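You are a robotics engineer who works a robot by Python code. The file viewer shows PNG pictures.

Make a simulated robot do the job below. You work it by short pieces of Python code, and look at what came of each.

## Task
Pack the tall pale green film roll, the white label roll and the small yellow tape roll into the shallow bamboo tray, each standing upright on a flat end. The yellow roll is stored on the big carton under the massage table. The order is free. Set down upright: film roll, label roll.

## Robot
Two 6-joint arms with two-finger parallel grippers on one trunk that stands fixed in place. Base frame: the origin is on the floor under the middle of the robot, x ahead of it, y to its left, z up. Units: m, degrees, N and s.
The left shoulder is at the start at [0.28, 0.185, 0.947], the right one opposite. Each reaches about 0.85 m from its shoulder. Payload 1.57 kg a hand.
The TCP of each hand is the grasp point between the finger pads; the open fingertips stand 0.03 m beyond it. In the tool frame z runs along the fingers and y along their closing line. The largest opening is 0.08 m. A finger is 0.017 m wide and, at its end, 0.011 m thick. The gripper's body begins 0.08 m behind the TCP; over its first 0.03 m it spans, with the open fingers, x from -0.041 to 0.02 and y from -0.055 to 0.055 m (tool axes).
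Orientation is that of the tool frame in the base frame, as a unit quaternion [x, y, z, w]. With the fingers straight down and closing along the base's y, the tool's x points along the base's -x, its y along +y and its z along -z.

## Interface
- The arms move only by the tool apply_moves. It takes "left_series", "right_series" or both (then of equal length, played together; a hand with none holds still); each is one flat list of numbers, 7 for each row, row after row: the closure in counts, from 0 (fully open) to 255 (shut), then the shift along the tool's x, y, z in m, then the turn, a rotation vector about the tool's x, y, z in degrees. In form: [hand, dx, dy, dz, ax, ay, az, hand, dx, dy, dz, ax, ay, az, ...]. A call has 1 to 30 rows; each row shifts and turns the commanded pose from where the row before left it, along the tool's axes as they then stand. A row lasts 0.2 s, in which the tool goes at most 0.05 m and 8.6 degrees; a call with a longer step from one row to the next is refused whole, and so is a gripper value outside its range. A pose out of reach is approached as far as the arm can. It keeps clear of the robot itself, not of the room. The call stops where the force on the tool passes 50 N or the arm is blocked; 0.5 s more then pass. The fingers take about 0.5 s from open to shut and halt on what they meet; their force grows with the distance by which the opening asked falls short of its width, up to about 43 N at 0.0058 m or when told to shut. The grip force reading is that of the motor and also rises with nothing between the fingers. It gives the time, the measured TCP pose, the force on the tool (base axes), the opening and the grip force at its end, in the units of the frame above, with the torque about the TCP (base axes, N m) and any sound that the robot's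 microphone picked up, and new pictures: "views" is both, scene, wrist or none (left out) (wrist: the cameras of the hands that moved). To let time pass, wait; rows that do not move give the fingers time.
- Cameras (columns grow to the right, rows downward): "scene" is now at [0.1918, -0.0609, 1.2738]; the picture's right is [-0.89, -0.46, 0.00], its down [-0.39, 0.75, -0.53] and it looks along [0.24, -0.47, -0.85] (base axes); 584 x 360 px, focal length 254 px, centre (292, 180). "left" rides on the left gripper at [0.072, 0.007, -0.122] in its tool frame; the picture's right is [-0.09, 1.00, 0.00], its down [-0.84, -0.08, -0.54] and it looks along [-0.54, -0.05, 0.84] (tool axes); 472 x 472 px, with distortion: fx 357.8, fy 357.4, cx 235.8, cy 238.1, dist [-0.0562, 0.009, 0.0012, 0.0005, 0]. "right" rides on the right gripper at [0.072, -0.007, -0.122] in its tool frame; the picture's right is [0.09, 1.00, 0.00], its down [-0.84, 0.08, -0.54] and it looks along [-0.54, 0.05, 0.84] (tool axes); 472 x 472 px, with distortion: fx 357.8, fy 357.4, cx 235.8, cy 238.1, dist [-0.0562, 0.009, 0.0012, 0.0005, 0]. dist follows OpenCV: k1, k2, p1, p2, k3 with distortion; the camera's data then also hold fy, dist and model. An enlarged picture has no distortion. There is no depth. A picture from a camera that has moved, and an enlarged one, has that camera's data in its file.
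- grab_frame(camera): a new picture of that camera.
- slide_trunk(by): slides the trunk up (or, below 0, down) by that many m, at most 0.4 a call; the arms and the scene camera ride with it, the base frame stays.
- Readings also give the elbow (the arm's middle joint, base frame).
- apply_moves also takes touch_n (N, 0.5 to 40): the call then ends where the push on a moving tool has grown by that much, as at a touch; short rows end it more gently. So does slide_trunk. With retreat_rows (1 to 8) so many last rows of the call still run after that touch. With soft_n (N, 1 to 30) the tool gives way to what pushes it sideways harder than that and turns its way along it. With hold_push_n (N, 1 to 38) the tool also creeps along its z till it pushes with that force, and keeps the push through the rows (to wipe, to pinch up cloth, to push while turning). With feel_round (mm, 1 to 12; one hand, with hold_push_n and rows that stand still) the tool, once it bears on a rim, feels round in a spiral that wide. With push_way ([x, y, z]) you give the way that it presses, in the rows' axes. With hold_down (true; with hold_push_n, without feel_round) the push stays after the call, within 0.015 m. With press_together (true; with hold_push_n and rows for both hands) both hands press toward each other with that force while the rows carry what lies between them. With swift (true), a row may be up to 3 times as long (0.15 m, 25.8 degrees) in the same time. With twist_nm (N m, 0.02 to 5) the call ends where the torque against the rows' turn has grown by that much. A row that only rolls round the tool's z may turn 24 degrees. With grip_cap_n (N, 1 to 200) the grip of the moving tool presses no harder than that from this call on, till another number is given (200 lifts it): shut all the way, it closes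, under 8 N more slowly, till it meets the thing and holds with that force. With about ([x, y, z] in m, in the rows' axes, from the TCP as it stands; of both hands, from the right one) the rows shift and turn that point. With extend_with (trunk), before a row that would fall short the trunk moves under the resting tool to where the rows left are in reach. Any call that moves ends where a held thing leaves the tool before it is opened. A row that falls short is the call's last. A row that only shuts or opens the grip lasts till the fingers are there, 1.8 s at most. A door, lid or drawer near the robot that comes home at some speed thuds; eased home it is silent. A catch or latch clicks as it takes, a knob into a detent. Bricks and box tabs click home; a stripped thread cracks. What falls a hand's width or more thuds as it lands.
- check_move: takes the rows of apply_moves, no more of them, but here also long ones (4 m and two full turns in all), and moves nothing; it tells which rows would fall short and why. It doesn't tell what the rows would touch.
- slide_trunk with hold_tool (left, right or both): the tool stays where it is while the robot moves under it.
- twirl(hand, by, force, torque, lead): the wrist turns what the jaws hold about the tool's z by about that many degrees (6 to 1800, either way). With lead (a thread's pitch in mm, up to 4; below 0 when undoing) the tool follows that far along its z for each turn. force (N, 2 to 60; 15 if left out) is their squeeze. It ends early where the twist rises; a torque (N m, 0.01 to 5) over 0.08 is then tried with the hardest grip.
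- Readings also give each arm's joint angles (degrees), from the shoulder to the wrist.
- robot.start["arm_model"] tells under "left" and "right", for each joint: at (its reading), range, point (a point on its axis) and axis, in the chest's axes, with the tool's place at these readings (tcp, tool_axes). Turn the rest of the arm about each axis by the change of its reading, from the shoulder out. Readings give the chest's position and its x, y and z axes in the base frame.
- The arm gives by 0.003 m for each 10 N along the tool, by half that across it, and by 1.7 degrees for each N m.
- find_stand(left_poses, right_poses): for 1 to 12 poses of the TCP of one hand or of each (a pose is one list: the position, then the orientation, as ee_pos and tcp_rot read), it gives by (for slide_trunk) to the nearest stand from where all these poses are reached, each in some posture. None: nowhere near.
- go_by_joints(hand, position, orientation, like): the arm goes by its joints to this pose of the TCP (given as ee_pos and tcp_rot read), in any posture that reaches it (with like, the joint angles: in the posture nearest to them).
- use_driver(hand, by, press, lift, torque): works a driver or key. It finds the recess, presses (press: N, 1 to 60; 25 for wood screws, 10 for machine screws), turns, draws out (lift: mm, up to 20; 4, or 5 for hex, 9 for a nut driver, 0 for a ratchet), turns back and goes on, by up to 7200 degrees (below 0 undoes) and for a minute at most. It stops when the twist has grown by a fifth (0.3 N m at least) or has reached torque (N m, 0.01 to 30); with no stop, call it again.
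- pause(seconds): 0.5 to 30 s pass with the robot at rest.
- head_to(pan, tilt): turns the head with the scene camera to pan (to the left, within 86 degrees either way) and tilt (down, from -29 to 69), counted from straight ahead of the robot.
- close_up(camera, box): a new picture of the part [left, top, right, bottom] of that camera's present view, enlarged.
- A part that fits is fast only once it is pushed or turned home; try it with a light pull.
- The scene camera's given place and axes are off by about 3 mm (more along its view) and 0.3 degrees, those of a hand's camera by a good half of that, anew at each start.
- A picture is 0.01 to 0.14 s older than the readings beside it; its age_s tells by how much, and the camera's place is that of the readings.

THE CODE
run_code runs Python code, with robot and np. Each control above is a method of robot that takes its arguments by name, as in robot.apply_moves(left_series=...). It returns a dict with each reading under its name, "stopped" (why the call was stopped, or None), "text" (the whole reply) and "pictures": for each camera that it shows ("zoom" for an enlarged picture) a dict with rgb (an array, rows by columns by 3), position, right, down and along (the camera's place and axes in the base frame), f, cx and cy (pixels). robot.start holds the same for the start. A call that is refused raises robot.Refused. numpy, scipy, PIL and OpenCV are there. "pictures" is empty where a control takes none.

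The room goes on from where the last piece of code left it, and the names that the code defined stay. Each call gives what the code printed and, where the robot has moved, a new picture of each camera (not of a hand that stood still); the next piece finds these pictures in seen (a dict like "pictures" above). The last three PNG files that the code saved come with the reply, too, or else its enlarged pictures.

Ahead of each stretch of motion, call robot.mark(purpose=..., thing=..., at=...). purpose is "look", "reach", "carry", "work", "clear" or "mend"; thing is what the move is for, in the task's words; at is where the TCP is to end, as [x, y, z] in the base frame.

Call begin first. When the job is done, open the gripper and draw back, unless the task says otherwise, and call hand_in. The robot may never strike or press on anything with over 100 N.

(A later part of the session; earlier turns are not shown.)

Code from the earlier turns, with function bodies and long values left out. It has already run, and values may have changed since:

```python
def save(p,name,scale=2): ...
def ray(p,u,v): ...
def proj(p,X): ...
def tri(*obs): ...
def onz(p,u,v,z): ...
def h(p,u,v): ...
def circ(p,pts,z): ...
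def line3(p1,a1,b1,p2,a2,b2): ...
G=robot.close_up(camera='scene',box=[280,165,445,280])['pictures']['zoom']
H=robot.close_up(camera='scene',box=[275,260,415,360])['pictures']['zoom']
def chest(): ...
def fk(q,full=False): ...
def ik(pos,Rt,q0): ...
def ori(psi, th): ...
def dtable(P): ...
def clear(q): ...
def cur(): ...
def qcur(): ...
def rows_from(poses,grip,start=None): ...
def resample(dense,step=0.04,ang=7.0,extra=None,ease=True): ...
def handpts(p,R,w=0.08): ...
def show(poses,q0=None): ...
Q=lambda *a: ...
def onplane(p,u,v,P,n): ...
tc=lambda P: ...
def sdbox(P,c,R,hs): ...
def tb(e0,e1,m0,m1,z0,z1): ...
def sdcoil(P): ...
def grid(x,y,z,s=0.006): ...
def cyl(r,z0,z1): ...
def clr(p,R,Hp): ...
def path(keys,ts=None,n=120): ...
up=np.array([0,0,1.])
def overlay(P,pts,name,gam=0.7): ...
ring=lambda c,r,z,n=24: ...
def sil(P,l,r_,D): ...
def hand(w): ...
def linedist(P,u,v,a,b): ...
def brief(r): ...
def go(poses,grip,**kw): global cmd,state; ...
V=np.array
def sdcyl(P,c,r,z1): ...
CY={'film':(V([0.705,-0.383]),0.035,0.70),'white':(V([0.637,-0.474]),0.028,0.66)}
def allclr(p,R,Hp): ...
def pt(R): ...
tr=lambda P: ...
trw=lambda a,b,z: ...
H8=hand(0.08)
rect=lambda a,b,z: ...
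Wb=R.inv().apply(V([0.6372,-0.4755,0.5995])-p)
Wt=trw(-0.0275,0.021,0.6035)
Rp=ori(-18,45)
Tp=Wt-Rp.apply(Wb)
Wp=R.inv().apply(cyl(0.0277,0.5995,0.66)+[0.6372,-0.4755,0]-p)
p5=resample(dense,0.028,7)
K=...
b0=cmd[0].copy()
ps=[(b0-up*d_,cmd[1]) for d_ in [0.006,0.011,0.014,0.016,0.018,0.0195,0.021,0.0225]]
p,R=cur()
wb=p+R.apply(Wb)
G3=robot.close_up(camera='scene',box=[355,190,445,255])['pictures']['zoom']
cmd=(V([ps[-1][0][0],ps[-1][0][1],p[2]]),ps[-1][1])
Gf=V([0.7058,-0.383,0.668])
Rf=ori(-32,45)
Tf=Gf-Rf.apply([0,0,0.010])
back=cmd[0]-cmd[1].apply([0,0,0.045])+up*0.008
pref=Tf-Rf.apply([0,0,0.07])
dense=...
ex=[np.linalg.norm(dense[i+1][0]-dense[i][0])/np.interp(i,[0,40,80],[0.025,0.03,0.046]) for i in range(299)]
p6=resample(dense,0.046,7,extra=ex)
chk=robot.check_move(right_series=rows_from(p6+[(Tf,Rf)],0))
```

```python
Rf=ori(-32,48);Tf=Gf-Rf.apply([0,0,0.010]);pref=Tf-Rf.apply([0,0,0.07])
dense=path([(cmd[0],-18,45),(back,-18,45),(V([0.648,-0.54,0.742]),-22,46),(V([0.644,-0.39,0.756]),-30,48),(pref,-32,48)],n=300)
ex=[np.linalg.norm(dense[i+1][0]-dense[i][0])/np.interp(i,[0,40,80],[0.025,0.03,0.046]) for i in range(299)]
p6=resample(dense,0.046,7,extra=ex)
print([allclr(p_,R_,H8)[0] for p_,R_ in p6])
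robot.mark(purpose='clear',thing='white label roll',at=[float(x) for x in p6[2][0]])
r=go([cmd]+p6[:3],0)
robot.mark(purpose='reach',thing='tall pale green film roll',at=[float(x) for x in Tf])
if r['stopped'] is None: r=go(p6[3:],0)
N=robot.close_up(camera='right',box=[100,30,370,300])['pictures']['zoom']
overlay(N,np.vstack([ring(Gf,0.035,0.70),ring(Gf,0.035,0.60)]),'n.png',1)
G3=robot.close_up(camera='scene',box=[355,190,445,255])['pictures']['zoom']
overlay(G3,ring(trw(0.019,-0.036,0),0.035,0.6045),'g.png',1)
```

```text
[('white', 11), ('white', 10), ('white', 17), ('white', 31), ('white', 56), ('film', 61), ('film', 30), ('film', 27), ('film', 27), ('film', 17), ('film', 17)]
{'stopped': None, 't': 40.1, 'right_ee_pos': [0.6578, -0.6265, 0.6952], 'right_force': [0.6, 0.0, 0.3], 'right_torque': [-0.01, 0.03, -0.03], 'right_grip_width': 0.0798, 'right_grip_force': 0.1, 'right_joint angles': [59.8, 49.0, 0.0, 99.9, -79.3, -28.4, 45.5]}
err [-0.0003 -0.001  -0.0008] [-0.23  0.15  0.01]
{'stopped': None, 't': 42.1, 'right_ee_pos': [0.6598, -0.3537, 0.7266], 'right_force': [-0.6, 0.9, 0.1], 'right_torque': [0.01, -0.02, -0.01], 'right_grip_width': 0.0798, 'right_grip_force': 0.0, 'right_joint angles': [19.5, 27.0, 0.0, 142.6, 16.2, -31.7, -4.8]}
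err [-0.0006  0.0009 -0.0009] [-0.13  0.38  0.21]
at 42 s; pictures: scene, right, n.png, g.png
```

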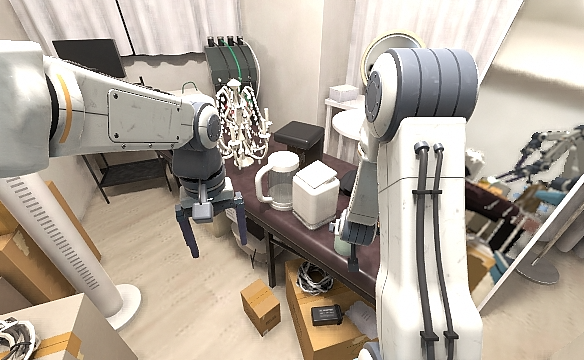

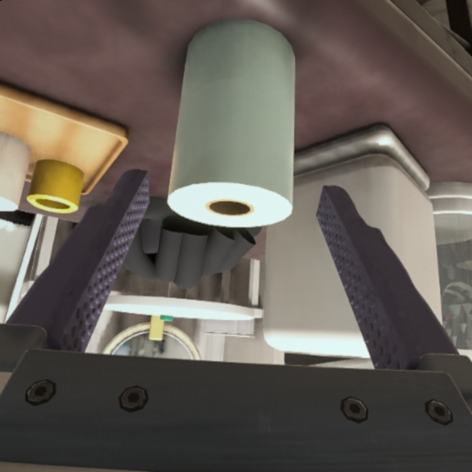

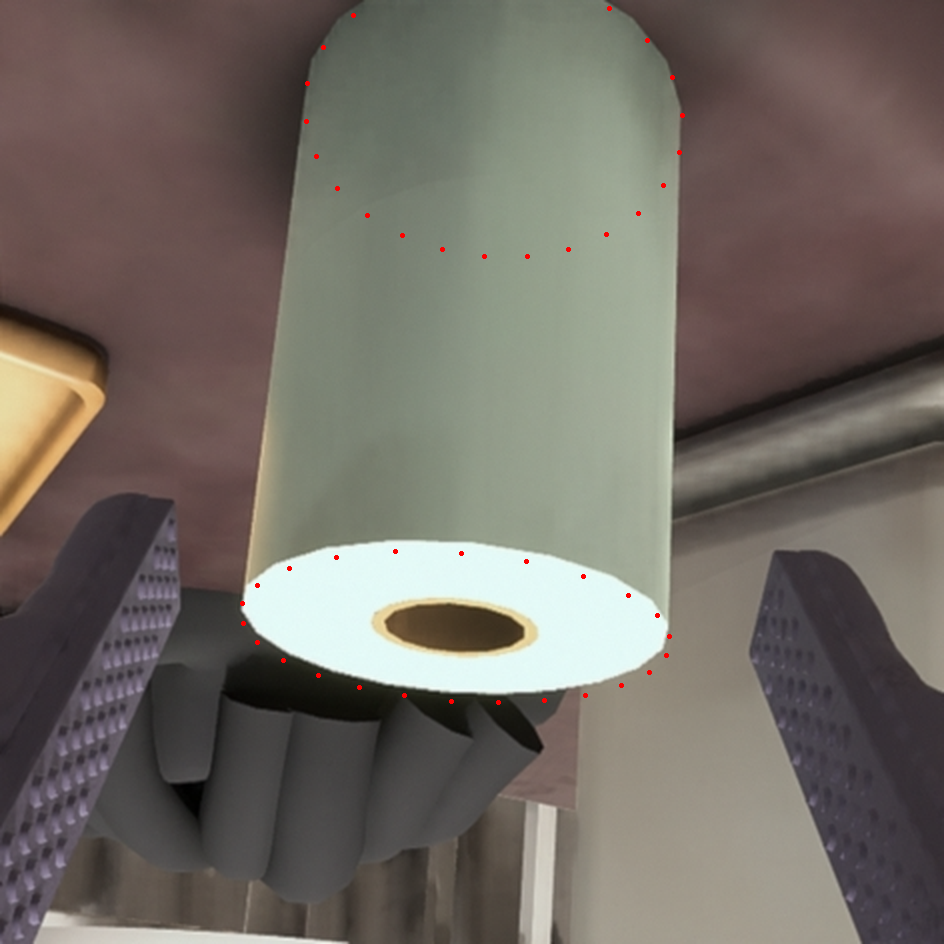

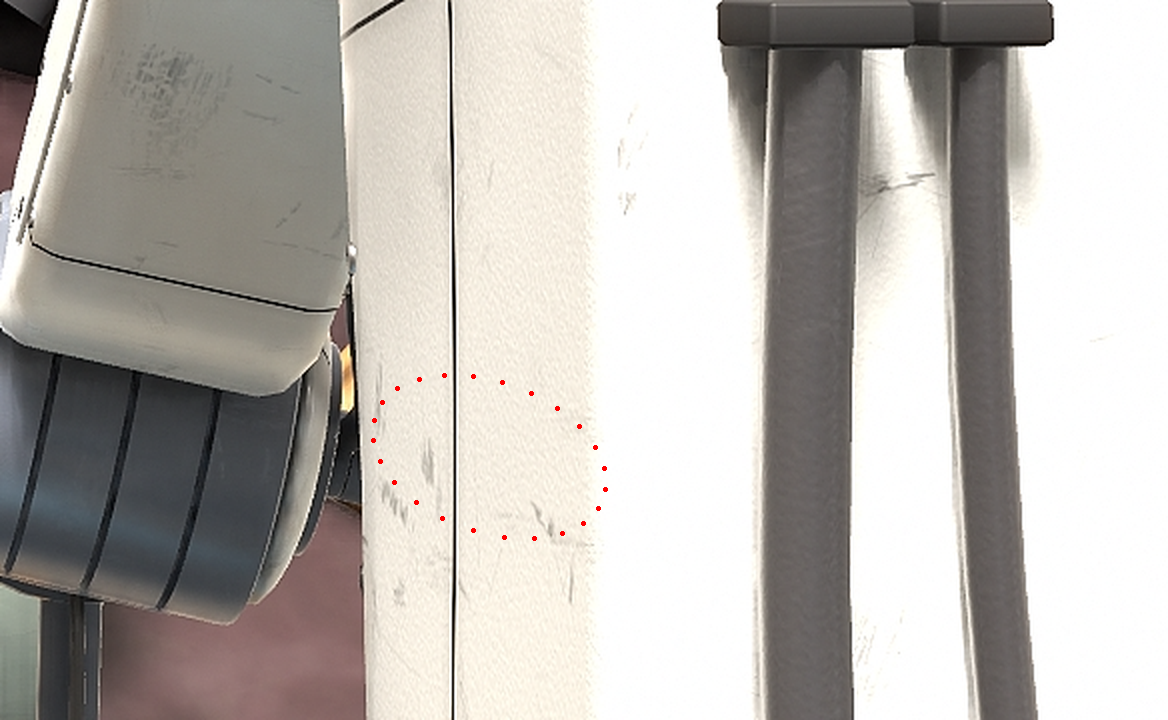

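```python
print(sil(N,(241,598),(668,628),0.07))
p7=resample(path([(cmd[0],-32,48),(Tf,-32,48)]),0.016,7)
r=go(p7,0)
N=robot.close_up(camera='right',box=[90,30,390,330])['pictures']['zoom']
overlay(N,np.vstack([ring(Gf,0.035,0.699),ring(Gf,0.035,0.599)]),'n.png',1)
p,R=cur();print(R.inv().apply(Gf-p))
```

```text
[ 0.7061 -0.3836  0.6964]
{'stopped': None, 't': 43.9, 'right_ee_pos': [0.7008, -0.3819, 0.6736], 'right_force': [-0.4, 0.3, -0.7], 'right_torque': [-0.03, -0.02, 0.0], 'right_grip_width': 0.0798, 'right_grip_force': 0.1, 'right_joint angles': [21.7, 40.2, 0.0, 131.6, 12.4, -33.8, -3.0]}
err [ 0.0007 -0.0024 -0.0018] [-0.09  0.26  0.36]
[0.00012837 0.0017071  0.00739184]
at 44 s; pictures: scene, right, n.png
```

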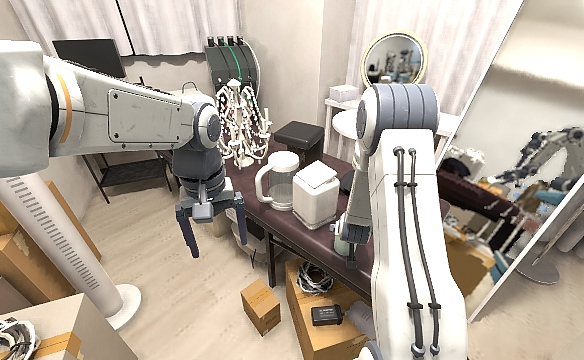

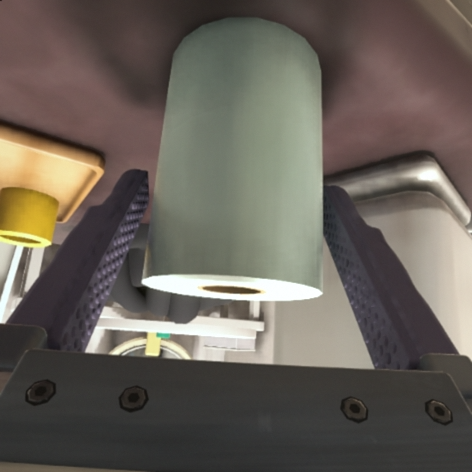

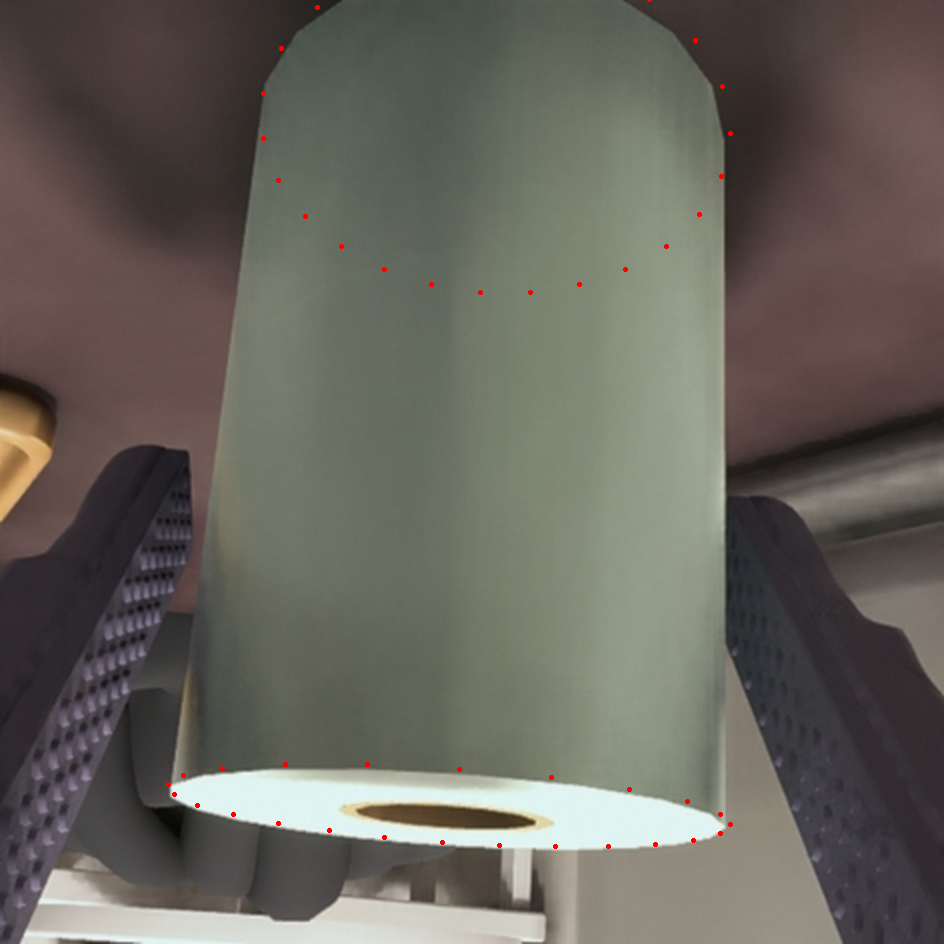

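```python
c2=(cmd[0]+cmd[1].apply([0,0.0015,0]),cmd[1])
r=go([c2,c2],[0,255],grip_cap_n=30)
N=robot.close_up(camera='right',box=[80,0,400,320])['pictures']['zoom']
overlay(N,np.vstack([ring(Gf,0.035,0.699),ring(Gf,0.035,0.599)]),'n.png',1)
p,R=cur();Fb=R.inv().apply(V([0.7065,-0.3837,0.5995])-p);print(Fb);Fb[1]=0
Ft=trw(0.018,-0.035,0.605);Rp=ori(-63,48);Tp=Ft-Rp.apply(Fb);print(Ft,Tp)
Fp=R.inv().apply(cyl(0.035,0.5995,0.70)+[0.7065,-0.3837,0]-p)
CY.pop('film')
dense=path([(cmd[0],-32,48),(cmd[0]+[0.0,-0.008,0.028],-33,48),((cmd[0]+Tp)/2+up*0.042,-48,48),(Tp+[-0.001,0.009,0.034],-62,48),(Tp+up*0.017,-63,48)],n=300)
p8=resample(dense,0.028,6)
for p_,R_ in p8+[(Tp,Rp)]: print(p_.round(3),allclr(p_,R_,H8),allclr(p_,R_,Fp)[:3])
show(p8+[(Tp,Rp)])
chk=robot.check_move(right_series=rows_from(p8+[(Tp,Rp)],255));print(chk['text'])
```

```text
{'stopped': None, 't': 46.0, 'right_ee_pos': [0.7017, -0.3803, 0.6739], 'right_force': [0.3, 0.6, 0.4], 'right_torque': [0.03, -0.01, 0.0], 'right_grip_width': 0.0684, 'right_grip_force': 26.3, 'right_joint angles': [21.4, 40.2, 0.0, 131.7, 12.6, -33.8, -2.9]}
err [ 0.0008 -0.0021 -0.0015] [0.02 0.34 0.15]
[ 0.04511314 -0.00013931  0.05945373]
[ 0.710817 -0.569654  0.605   ] [ 0.70797651 -0.56407923  0.67936931]
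[ 0.701 -0.38   0.686] [('pad', 58), ('rail', 158), ('white', 177)] [('pad', 12), ('rail', 112), ('brace', 143)]
[ 0.701 -0.388  0.705] [('pad', 77), ('white', 170), ('rail', 177)] [('pad', 31), ('rail', 131), ('brace', 160)]
[ 0.702 -0.414  0.714] [('pad', 86), ('white', 147), ('yellow', 160)] [('pad', 39), ('rail', 139), ('white', 161)]
[ 0.703 -0.441  0.718] [('pad', 90), ('white', 123), ('yellow', 141)] [('pad', 43), ('white', 134), ('yellow', 137)]
[ 0.704 -0.467  0.719] [('pad', 91), ('white', 100), ('yellow', 123)] [('pad', 45), ('white', 107), ('yellow', 111)]
[ 0.705 -0.494  0.719] [('white', 78), ('pad', 91), ('yellow', 107)] [('pad', 44), ('white', 80), ('yellow', 85)]
[ 0.706 -0.521  0.718] [('white', 57), ('pad', 90), ('yellow', 92)] [('pad', 43), ('white', 53), ('yellow', 60)]
[ 0.707 -0.548  0.715] [('white', 39), ('yellow', 75), ('pad', 87)] [('white', 26), ('yellow', 36), ('pad', 40)]
[ 0.708 -0.561  0.704] [('white', 24), ('yellow', 57), ('pad', 76)] [('white', 13), ('yellow', 24), ('pad', 29)]
[ 0.708 -0.564  0.696] [('white', 17), ('yellow', 50), ('pad', 68)] [('white', 11), ('pad', 22), ('yellow', 22)]
[ 0.708 -0.564  0.679] [('white', 10), ('yellow', 42), ('pad', 51)] [('pad', 5), ('white', 11), ('yellow', 22)]
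[ 0.701 -0.38   0.686] [ 21.  38. 132.  13. -33.  -3.] 0.0 [0.265 0.086] hand 0.058 elb [ 0.5  -0.27  1.13]
[ 0.701 -0.388  0.705] [ 22.  35. 132.  15. -29.  -5.] 0.0 [0.281 0.105] hand 0.077 elb [ 0.48 -0.27  1.15]
[ 0.702 -0.414  0.714] [ 24.  34. 129.  21. -26.  -9.] 0.0 [0.286 0.114] hand 0.086 elb [ 0.48 -0.27  1.15]
[ 0.703 -0.441  0.718] [ 26.  35. 126.  28. -24. -13.] 0.0 [0.287 0.118] hand 0.09 elb [ 0.47 -0.28  1.15]
[ 0.704 -0.467  0.719] [ 28.  36. 122.  36. -22. -19.] 0.0 [0.287 0.119] hand 0.091 elb [ 0.48 -0.29  1.14]
[ 0.705 -0.494  0.719] [ 30.  38. 118.  45. -21. -26.] 0.0 [0.286 0.119] hand 0.091 elb [ 0.48 -0.3   1.14]
[ 0.706 -0.521  0.718] [ 32.  40. 113.  55. -20. -34.] 0.0 [0.285 0.118] hand 0.09 elb [ 0.48 -0.31  1.13]
[ 0.707 -0.548  0.715] [ 33.  42. 108.  65. -20. -42.] 0.0 [0.282 0.115] hand 0.087 elb [ 0.49 -0.32  1.12]
[ 0.708 -0.561  0.704] [ 34.  45. 106.  66. -20. -43.] 0.0 [0.271 0.104] hand 0.076 elb [ 0.49 -0.33  1.11]
[ 0.708 -0.564  0.696] [ 34.  46. 105.  65. -21. -41.] 0.0 [0.264 0.096] hand 0.068 elb [ 0.5  -0.33  1.1 ]
[ 0.708 -0.564  0.679] [ 34.  48. 104.  60. -22. -37.] 0.0 [0.247 0.079] hand 0.051 elb [ 0.5  -0.34  1.09]
every row is in reach
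at 46 s; pictures: scene, right, n.png
```

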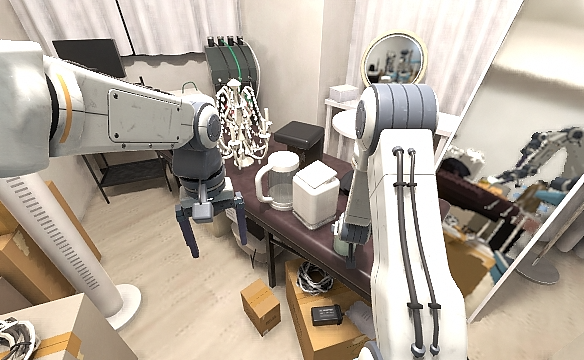

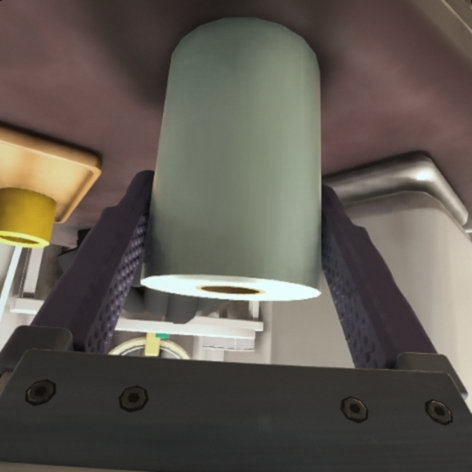

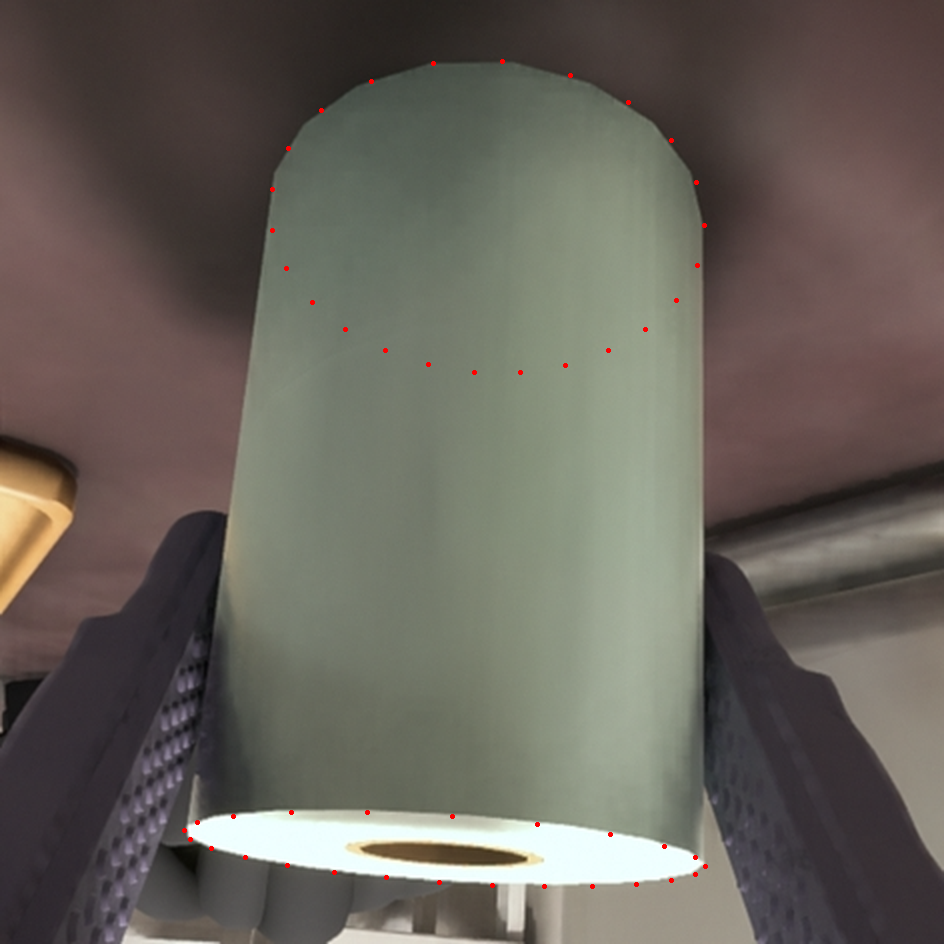

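```python
robot.mark(purpose='carry',thing='tall pale green film roll',at=[float(x) for x in Tp])
r=go(p8,255)
p,R=cur();fb=p+R.apply(Fb);print(fb,tr(fb))
K=robot.grab_frame(camera='right')['pictures']['right']
overlay(K,np.vstack([rect(0.069,0.086,0.614),ring(fb,0.035,fb[2])]),'k.png',1)
G3=robot.close_up(camera='scene',box=[355,190,445,255])['pictures']['zoom'];save(G3,'g.png')
```

```text
{'stopped': None, 't': 48.5, 'right_ee_pos': [0.7094, -0.5653, 0.6952], 'right_force': [0.2, -0.6, -2.7], 'right_torque': [0.02, 0.02, -0.01], 'right_grip_width': 0.0684, 'right_grip_force': 25.8, 'right_joint angles': [34.4, 46.1, 0.0, 104.4, 65.8, -20.3, -42.3]}
err [ 0.0014 -0.0012 -0.0012] [0.32 0.05 0.08]
[ 0.71218723 -0.57045458  0.62079837] [ 0.0188 -0.0336]
at 49 s; pictures: scene, right, k.png, g.png
```

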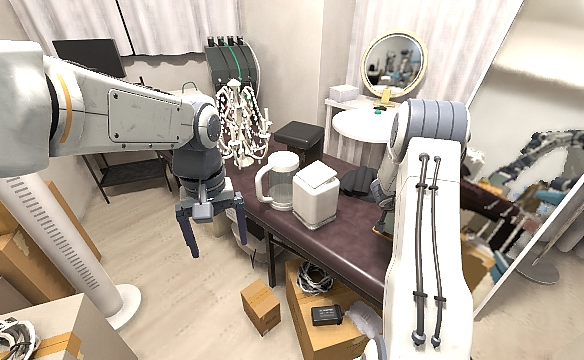

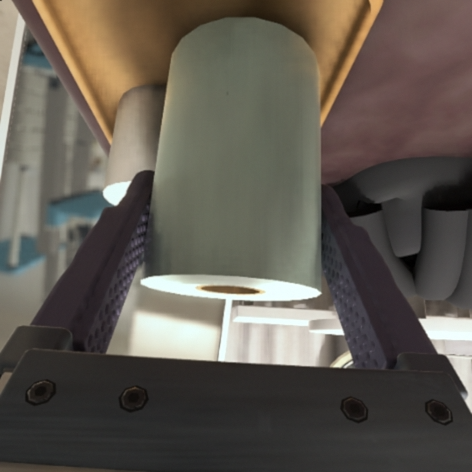

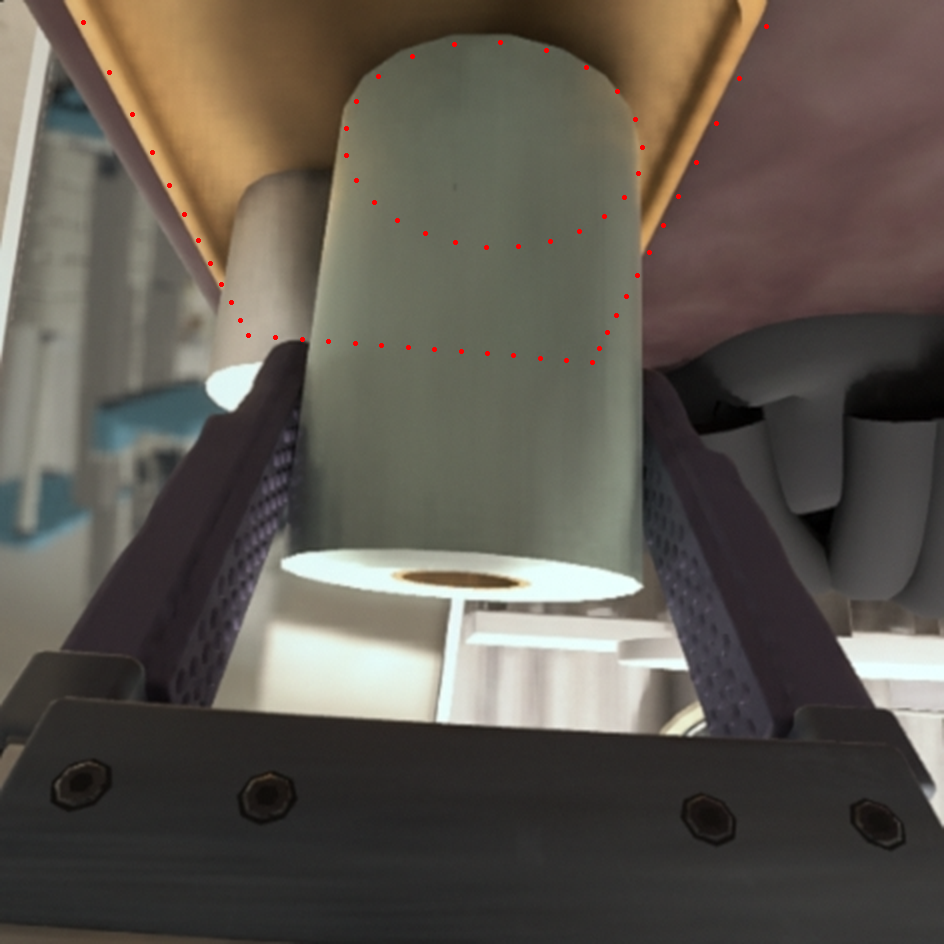

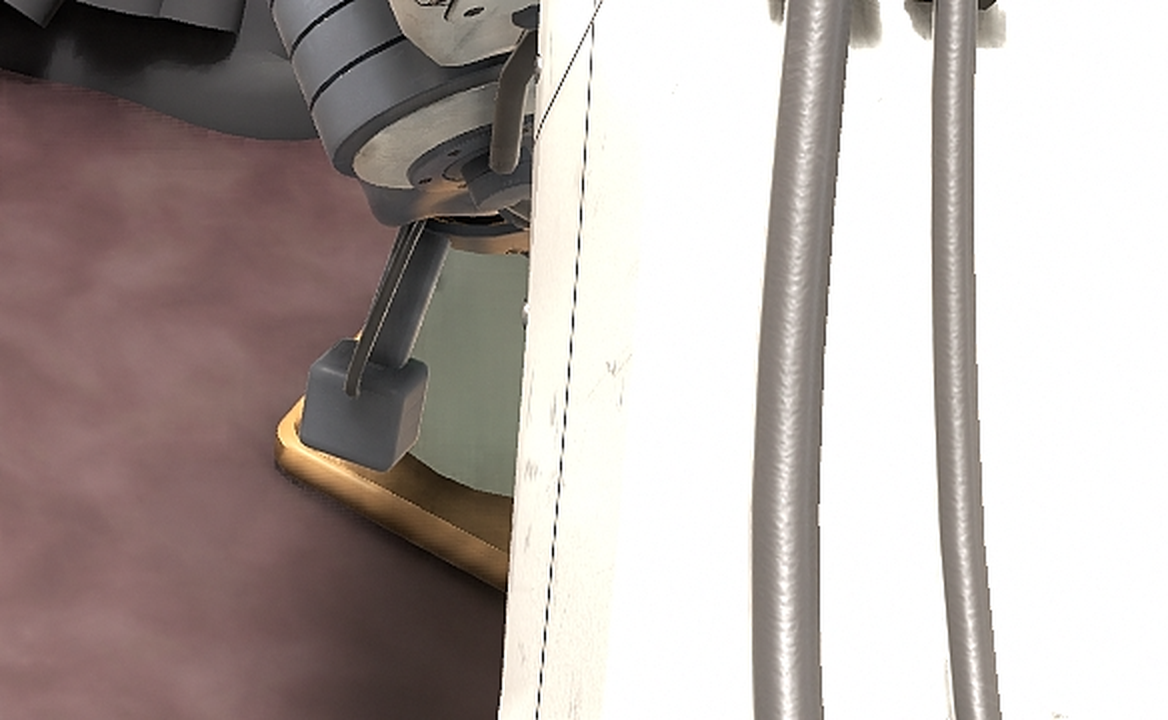

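```python
b0=cmd[0].copy()
ps=[(b0-up*d_,cmd[1]) for d_ in [0.006,0.011,0.014,0.016,0.018,0.0195,0.021,0.0225,0.024]]
r=go(ps,255,touch_n=4)
p,R=cur();fb=p+R.apply(Fb);print(fb,tr(fb))
K=robot.grab_frame(camera='right')['pictures']['right'];save(K,'k.png')
```

```text
{'stopped': "stopped in row 7 (right hand): the force on the tool changed by as much as was asked; the commanded pose now lies on the row's line, as far along as the tool got", 't': 50.4, 'right_ee_pos': [0.7072, -0.5654, 0.6793], 'right_force': [-0.4, 0.8, -1.0], 'right_torque': [-0.05, 0.05, 0.02], 'right_grip_width': 0.0684, 'right_grip_force': 26.0, 'right_joint angles': [34.5, 48.4, 0.0, 104.0, 61.1, -21.2, -37.5]}
  > stopped in row 7 (right hand): the force on the tool changed by as much as was asked; the commanded pose now lies on the row's line, as far along as the tool got
err [-0.0008 -0.0013  0.0069] [0.14 0.03 0.16]
[ 0.71001283 -0.5707872   0.60491582] [ 0.0168 -0.0344]
at 50 s; pictures: scene, right, k.png
```

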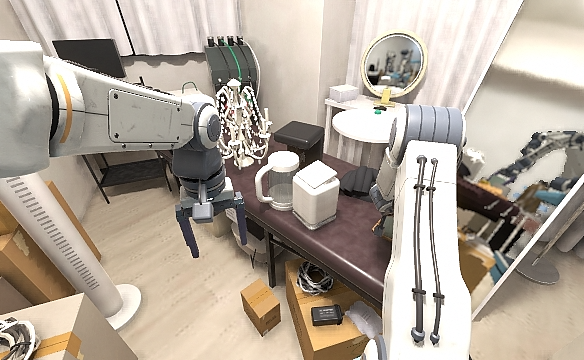

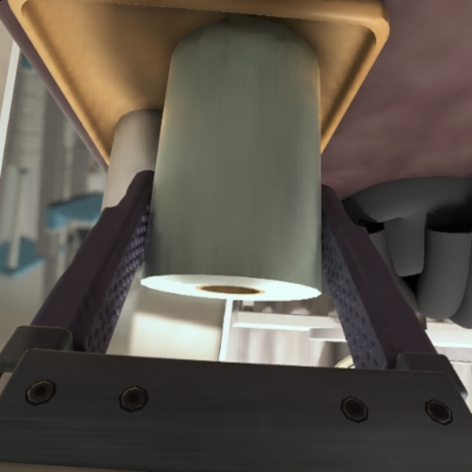

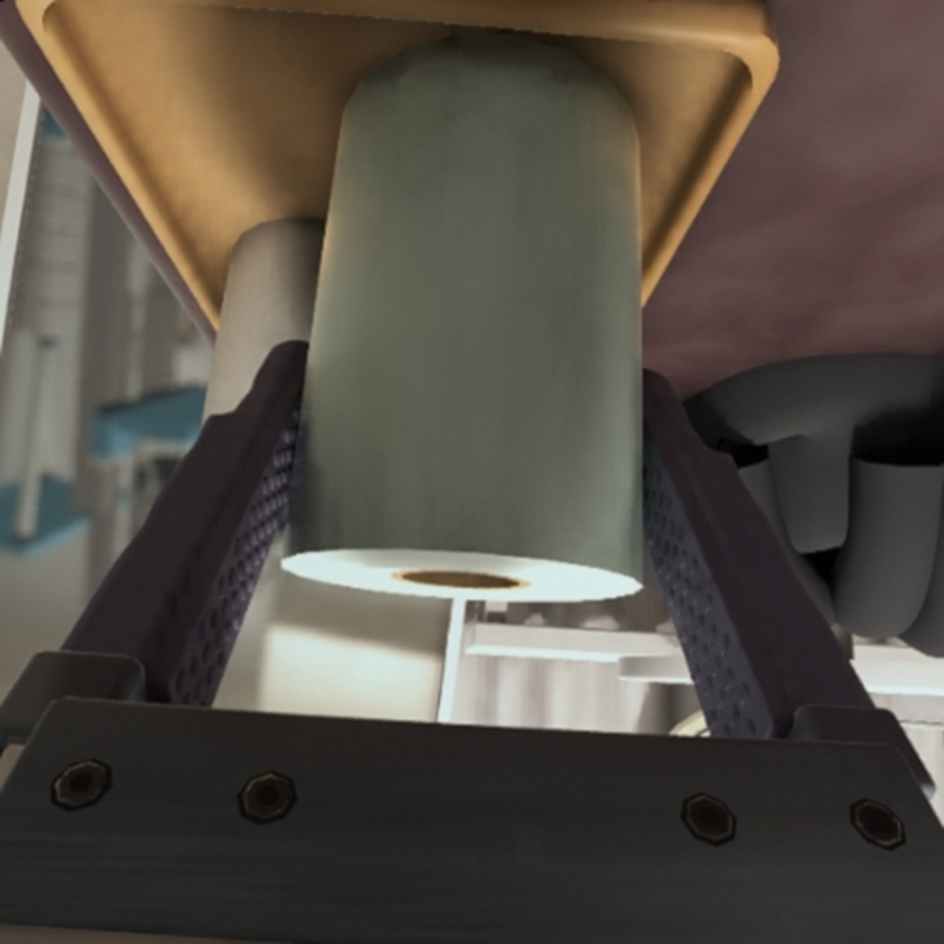

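```python
cmd=(V([ps[-1][0][0],ps[-1][0][1],p[2]]),ps[-1][1])
CY['film']=(fb[:2],0.035,0.706)
zb=-cmd[1].apply([0,0,1])
dense=path([(cmd[0],-63,48),(cmd[0]+zb*0.04+up*0.008,-63,48),(cmd[0]+zb*0.075+up*0.022,-61,48),(V([0.635,-0.512,0.80]),-44,48),(V([0.59,-0.52,0.82]),-28,48)],n=300)
ex=[np.linalg.norm(dense[i+1][0]-dense[i][0])/np.interp(i,[0,90,150],[0.018,0.025,0.04]) for i in range(299)]
p9=resample(dense,0.04,7.5,extra=ex)
print([allclr(p_,R_,H8)[0] for p_,R_ in p9]);show(p9)
chk=robot.check_move(right_series=rows_from(p9,0));print(chk['text'])
qq=qcur();ok=True
for p_,R_ in p9:
    q2,_=ik(p_,R_,qq);ok&=bool(np.abs(q2-qq).max()<25);qq=q2
print(ok)
if ok and 'every row' in chk['text']:
    robot.mark(purpose='clear',thing='tall pale green film roll',at=[float(x) for x in p9[-1][0]])
    r=go([cmd]+p9,0)
    G3=robot.close_up(camera='scene',box=[350,180,450,255])['pictures']['zoom'];save(G3,'g.png')
    K=robot.grab_frame(camera='right')['pictures']['right'];save(K,'k.png')
```

```text
[('film', 4), ('film', 4), ('film', 4), ('film', 9), ('film', 28), ('film', 54), ('film', 72), ('film', 89), ('film', 105), ('film', 116), ('film', 121)]
[ 0.706 -0.56   0.685] [ 34.  47. 106.  61. -22. -37.] 0.0 [0.252 0.085] hand 0.057 elb [ 0.5  -0.33  1.09]
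[ 0.702 -0.553  0.696] [ 34.  45. 108.  62. -22. -38.] 0.0 [0.263 0.096] hand 0.068 elb [ 0.5  -0.33  1.11]
[ 0.697 -0.543  0.712] [ 33.  42. 110.  65. -22. -40.] 0.0 [0.28  0.112] hand 0.084 elb [ 0.49 -0.32  1.12]
[ 0.693 -0.532  0.731] [ 32.  38. 113.  68. -22. -43.] 0.0 [0.298 0.131] hand 0.103 elb [ 0.48 -0.31  1.13]
[ 0.687 -0.52   0.754] [ 31.  33. 116.  71. -21. -47.] 0.0 [0.321 0.154] hand 0.126 elb [ 0.46 -0.29  1.15]
[ 0.668 -0.515  0.778] [ 34.  27. 121.  60. -16. -43.] 0.0 [0.345 0.178] hand 0.15 elb [ 0.43 -0.29  1.17]
[ 0.648 -0.512  0.792] [ 39.  22. 126.  35. -12. -27.] 0.0 [0.359 0.192] hand 0.164 elb [ 0.4  -0.28  1.19]
[ 0.629 -0.512  0.804] [ 44.  19. 129.  -9.  -9.   7.] 0.0 [0.371 0.204] hand 0.176 elb [ 0.38 -0.28  1.2 ]
[ 0.609 -0.515  0.813] [ 50.  16. 130. -55. -12.  43.] 0.0 [0.381 0.213] hand 0.185 elb [ 0.36 -0.28  1.2 ]
[ 0.596 -0.518  0.818] [ 54.  15. 130. -75. -17.  55.] 0.0 [0.388 0.218] hand 0.19 elb [ 0.35 -0.28  1.2 ]
[ 0.59 -0.52  0.82] [ 56.  15. 130. -81. -19.  58.] 0.0 [0.391 0.22 ] hand 0.192 elb [ 0.35 -0.29  1.2 ]
every row is in reach
False
at 50 s; pictures: scene
```

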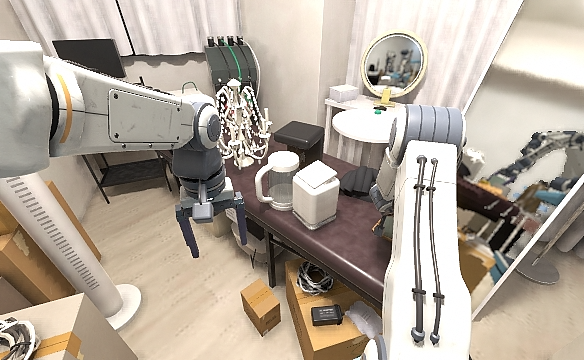

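```python
dense=path([(cmd[0],-63,48),(cmd[0]+zb*0.04+up*0.006,-63,47),(cmd[0]+zb*0.075+up*0.016,-62,43),(V([0.645,-0.518,0.778]),-50,38),(V([0.60,-0.53,0.79]),-39,38)],n=300)
ex=[np.linalg.norm(dense[i+1][0]-dense[i][0])/np.interp(i,[0,90,150],[0.018,0.025,0.03]) for i in range(299)]
p9=resample(dense,0.04,7.5,extra=ex)
print([allclr(p_,R_,H8)[0] for p_,R_ in p9]);show(p9)
chk=robot.check_move(right_series=rows_from(p9,0));print(chk['text'])
qq=qcur();ok=True
for p_,R_ in p9:
    q2,_=ik(p_,R_,qq);ok&=bool(np.abs(q2-qq).max()<25);qq=q2
print(ok)
if ok and 'every row' in chk['text']:
    robot.mark(purpose='clear',thing='tall pale green film roll',at=[float(x) for x in p9[-1][0]])
    r=go([cmd]+p9,0)
    G3=robot.close_up(camera='scene',box=[350,180,450,255])['pictures']['zoom'];save(G3,'g.png')
    K=robot.grab_frame(camera='right')['pictures']['right'];save(K,'k.png')
    H2=robot.close_up(camera='scene',box=[275,250,415,350])['pictures']['zoom'];save(H2,'h.png')
```

```text
[('film', 4), ('film', 4), ('film', 4), ('film', 8), ('film', 25), ('film', 42), ('film', 55), ('film', 69), ('film', 79), ('film', 82)]
[ 0.706 -0.56   0.684] [ 34.  47. 106.  61. -22. -37.] 0.0 [0.252 0.084] hand 0.056 elb [ 0.5  -0.33  1.09]
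[ 0.702 -0.553  0.695] [ 33.  45. 108.  61. -22. -37.] 0.0 [0.262 0.095] hand 0.068 elb [ 0.5  -0.33  1.1 ]
[ 0.697 -0.543  0.711] [ 33.  42. 111.  62. -23. -37.] 0.0 [0.276 0.111] hand 0.083 elb [ 0.49 -0.32  1.12]
[ 0.692 -0.531  0.728] [ 31.  38. 114.  62. -24. -36.] 0.0 [0.29  0.128] hand 0.101 elb [ 0.48 -0.31  1.13]
[ 0.686 -0.52   0.749] [ 30.  35. 118.  58. -27. -32.] 0.0 [0.303 0.149] hand 0.122 elb [ 0.47 -0.29  1.15]
[ 0.669 -0.518  0.766] [ 33.  31. 125.  41. -29. -21.] 0.0 [0.311 0.166] hand 0.14 elb [ 0.45 -0.29  1.16]
[ 0.649 -0.518  0.776] [ 37.  27. 131.  21. -31. -10.] 0.0 [0.316 0.176] hand 0.151 elb [ 0.43 -0.3   1.17]
[ 0.625 -0.521  0.785] [ 44.  24. 135.   1. -31.  -0.] 0.0 [0.325 0.185] hand 0.16 elb [ 0.4  -0.3   1.18]
[ 0.607 -0.527  0.789] [ 50.  23. 136. -14. -31.   6.] 0.0 [0.329 0.189] hand 0.164 elb [ 0.38 -0.31  1.19]
[ 0.6  -0.53  0.79] [ 52.  22. 137. -20. -32.   9.] 0.0 [0.331 0.19 ] hand 0.165 elb [ 0.38 -0.31  1.19]
every row is in reach
True
{'stopped': None, 't': 53.4, 'right_ee_pos': [0.5984, -0.5315, 0.7905], 'right_force': [0.0, 0.6, -0.8], 'right_torque': [0.03, 0.01, 0.01], 'right_grip_width': 0.08, 'right_grip_force': 0.1, 'right_joint angles': [52.3, 22.4, 0.0, 136.5, -20.0, -31.8, 9.0]}
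err [-0.0016 -0.0015  0.0005] [ 0.05 -0.11 -0.07]
at 53 s; pictures: scene, right, g.png, k.png, h.png
```

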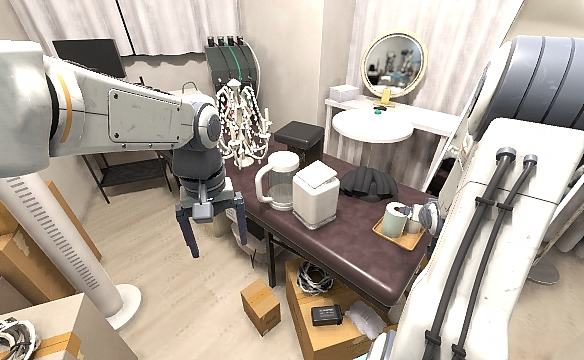

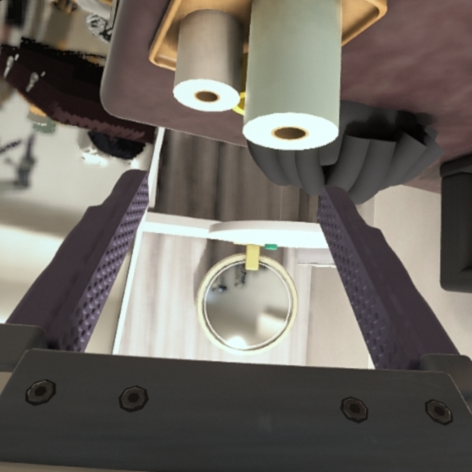

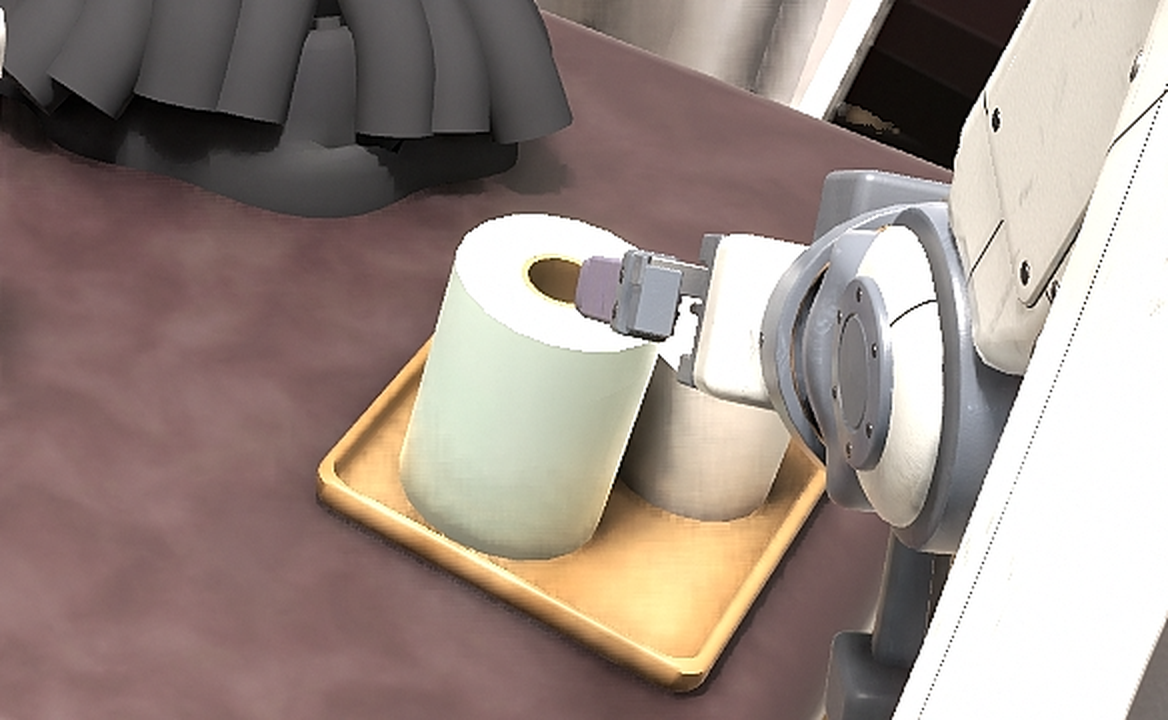

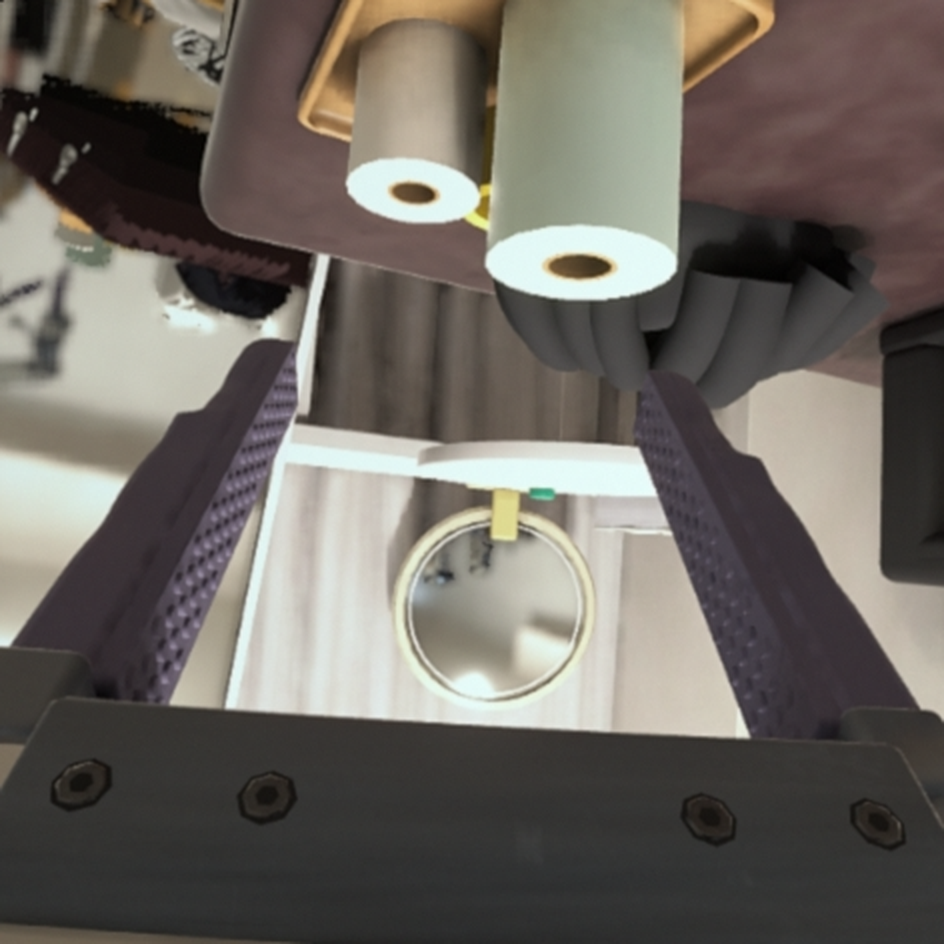

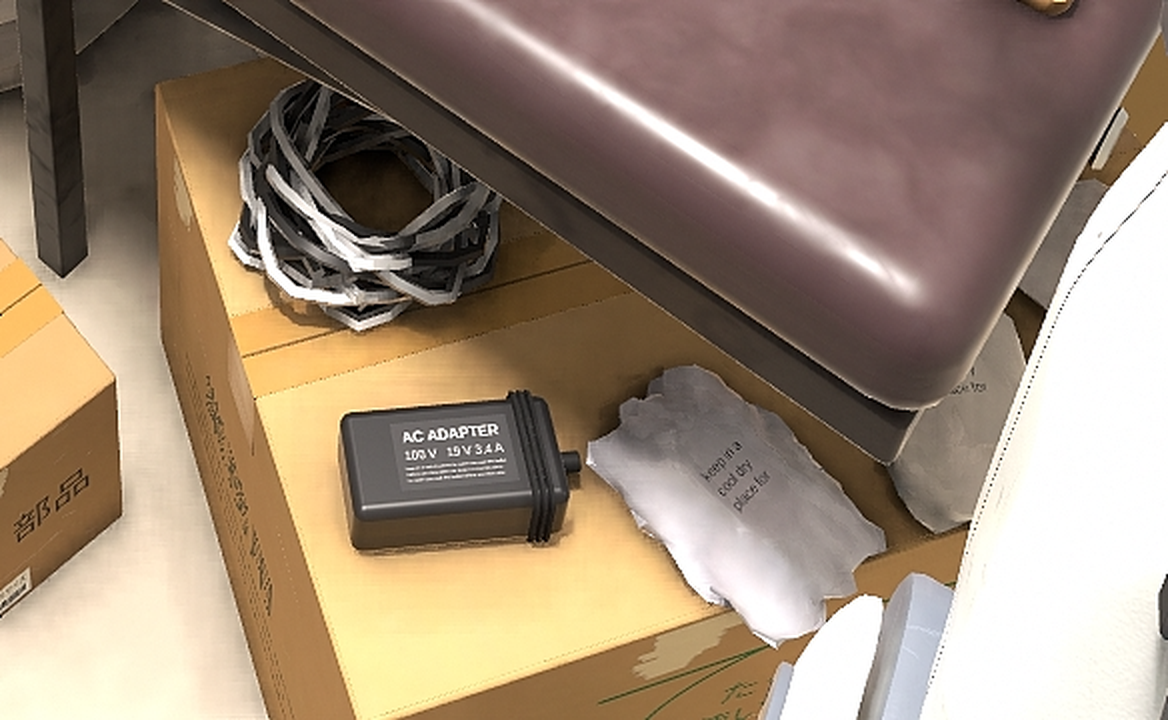

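```python
N=robot.close_up(camera='right',box=[160,0,350,170])['pictures']['zoom']
overlay(N,np.vstack([ring(CY['yellow'][0],0.0253,0.647),ring(wb,0.0277,0.665),ring(fb,0.035,0.705)]),'n.png',1)
print('adapter',onz(H,352/2,492/2,0.33),onz(H2,356/2,515/2,0.33),'bag',onz(H,578/2,420/2,0.315),onz(H2,588/2,444/2,0.315))
print('tray corner',onz(G,863/2,590/2,0.613),onz(G3,692/2,674/2,0.613))
```

```text
adapter [ 0.6405 -0.255   0.33  ] [ 0.6409 -0.2545  0.33  ] bag [ 0.6391 -0.3862  0.315 ] [ 0.6392 -0.3853  0.315 ]
tray corner [ 0.6181 -0.5696  0.613 ] [ 0.6151 -0.5673  0.613 ]
at 53 s; pictures: n.png
```

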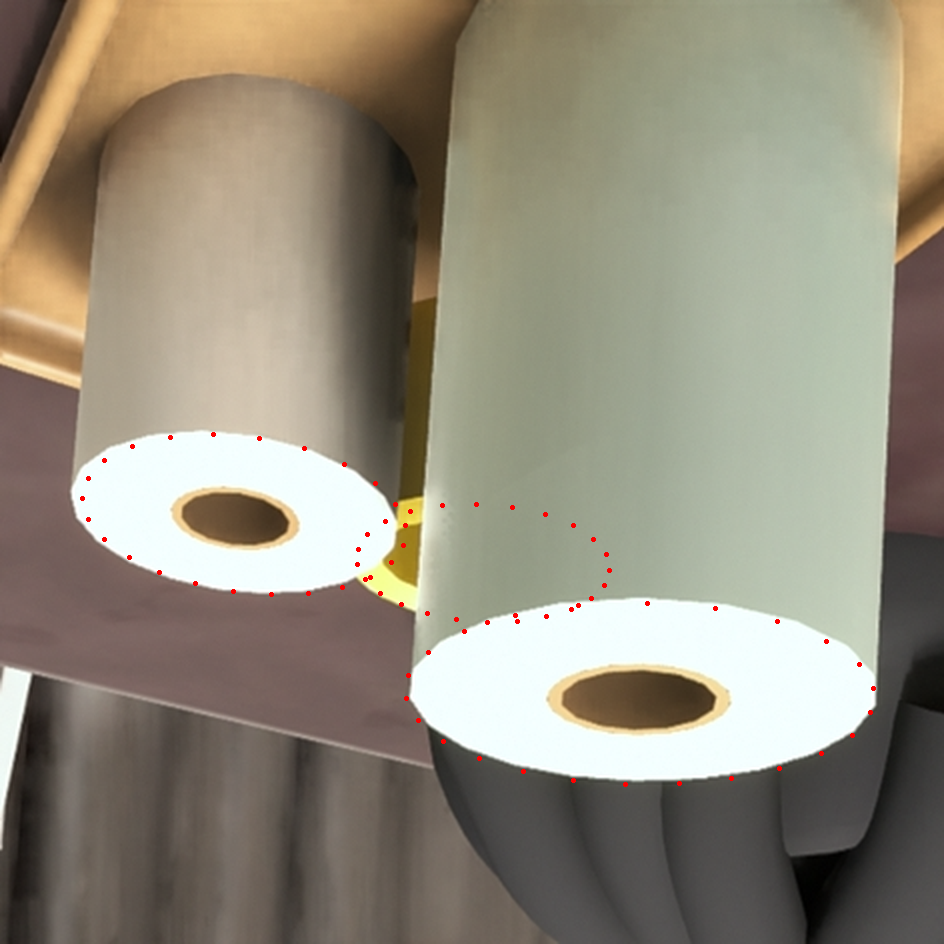

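Request:
hand_in()

```text
Handed in.
```

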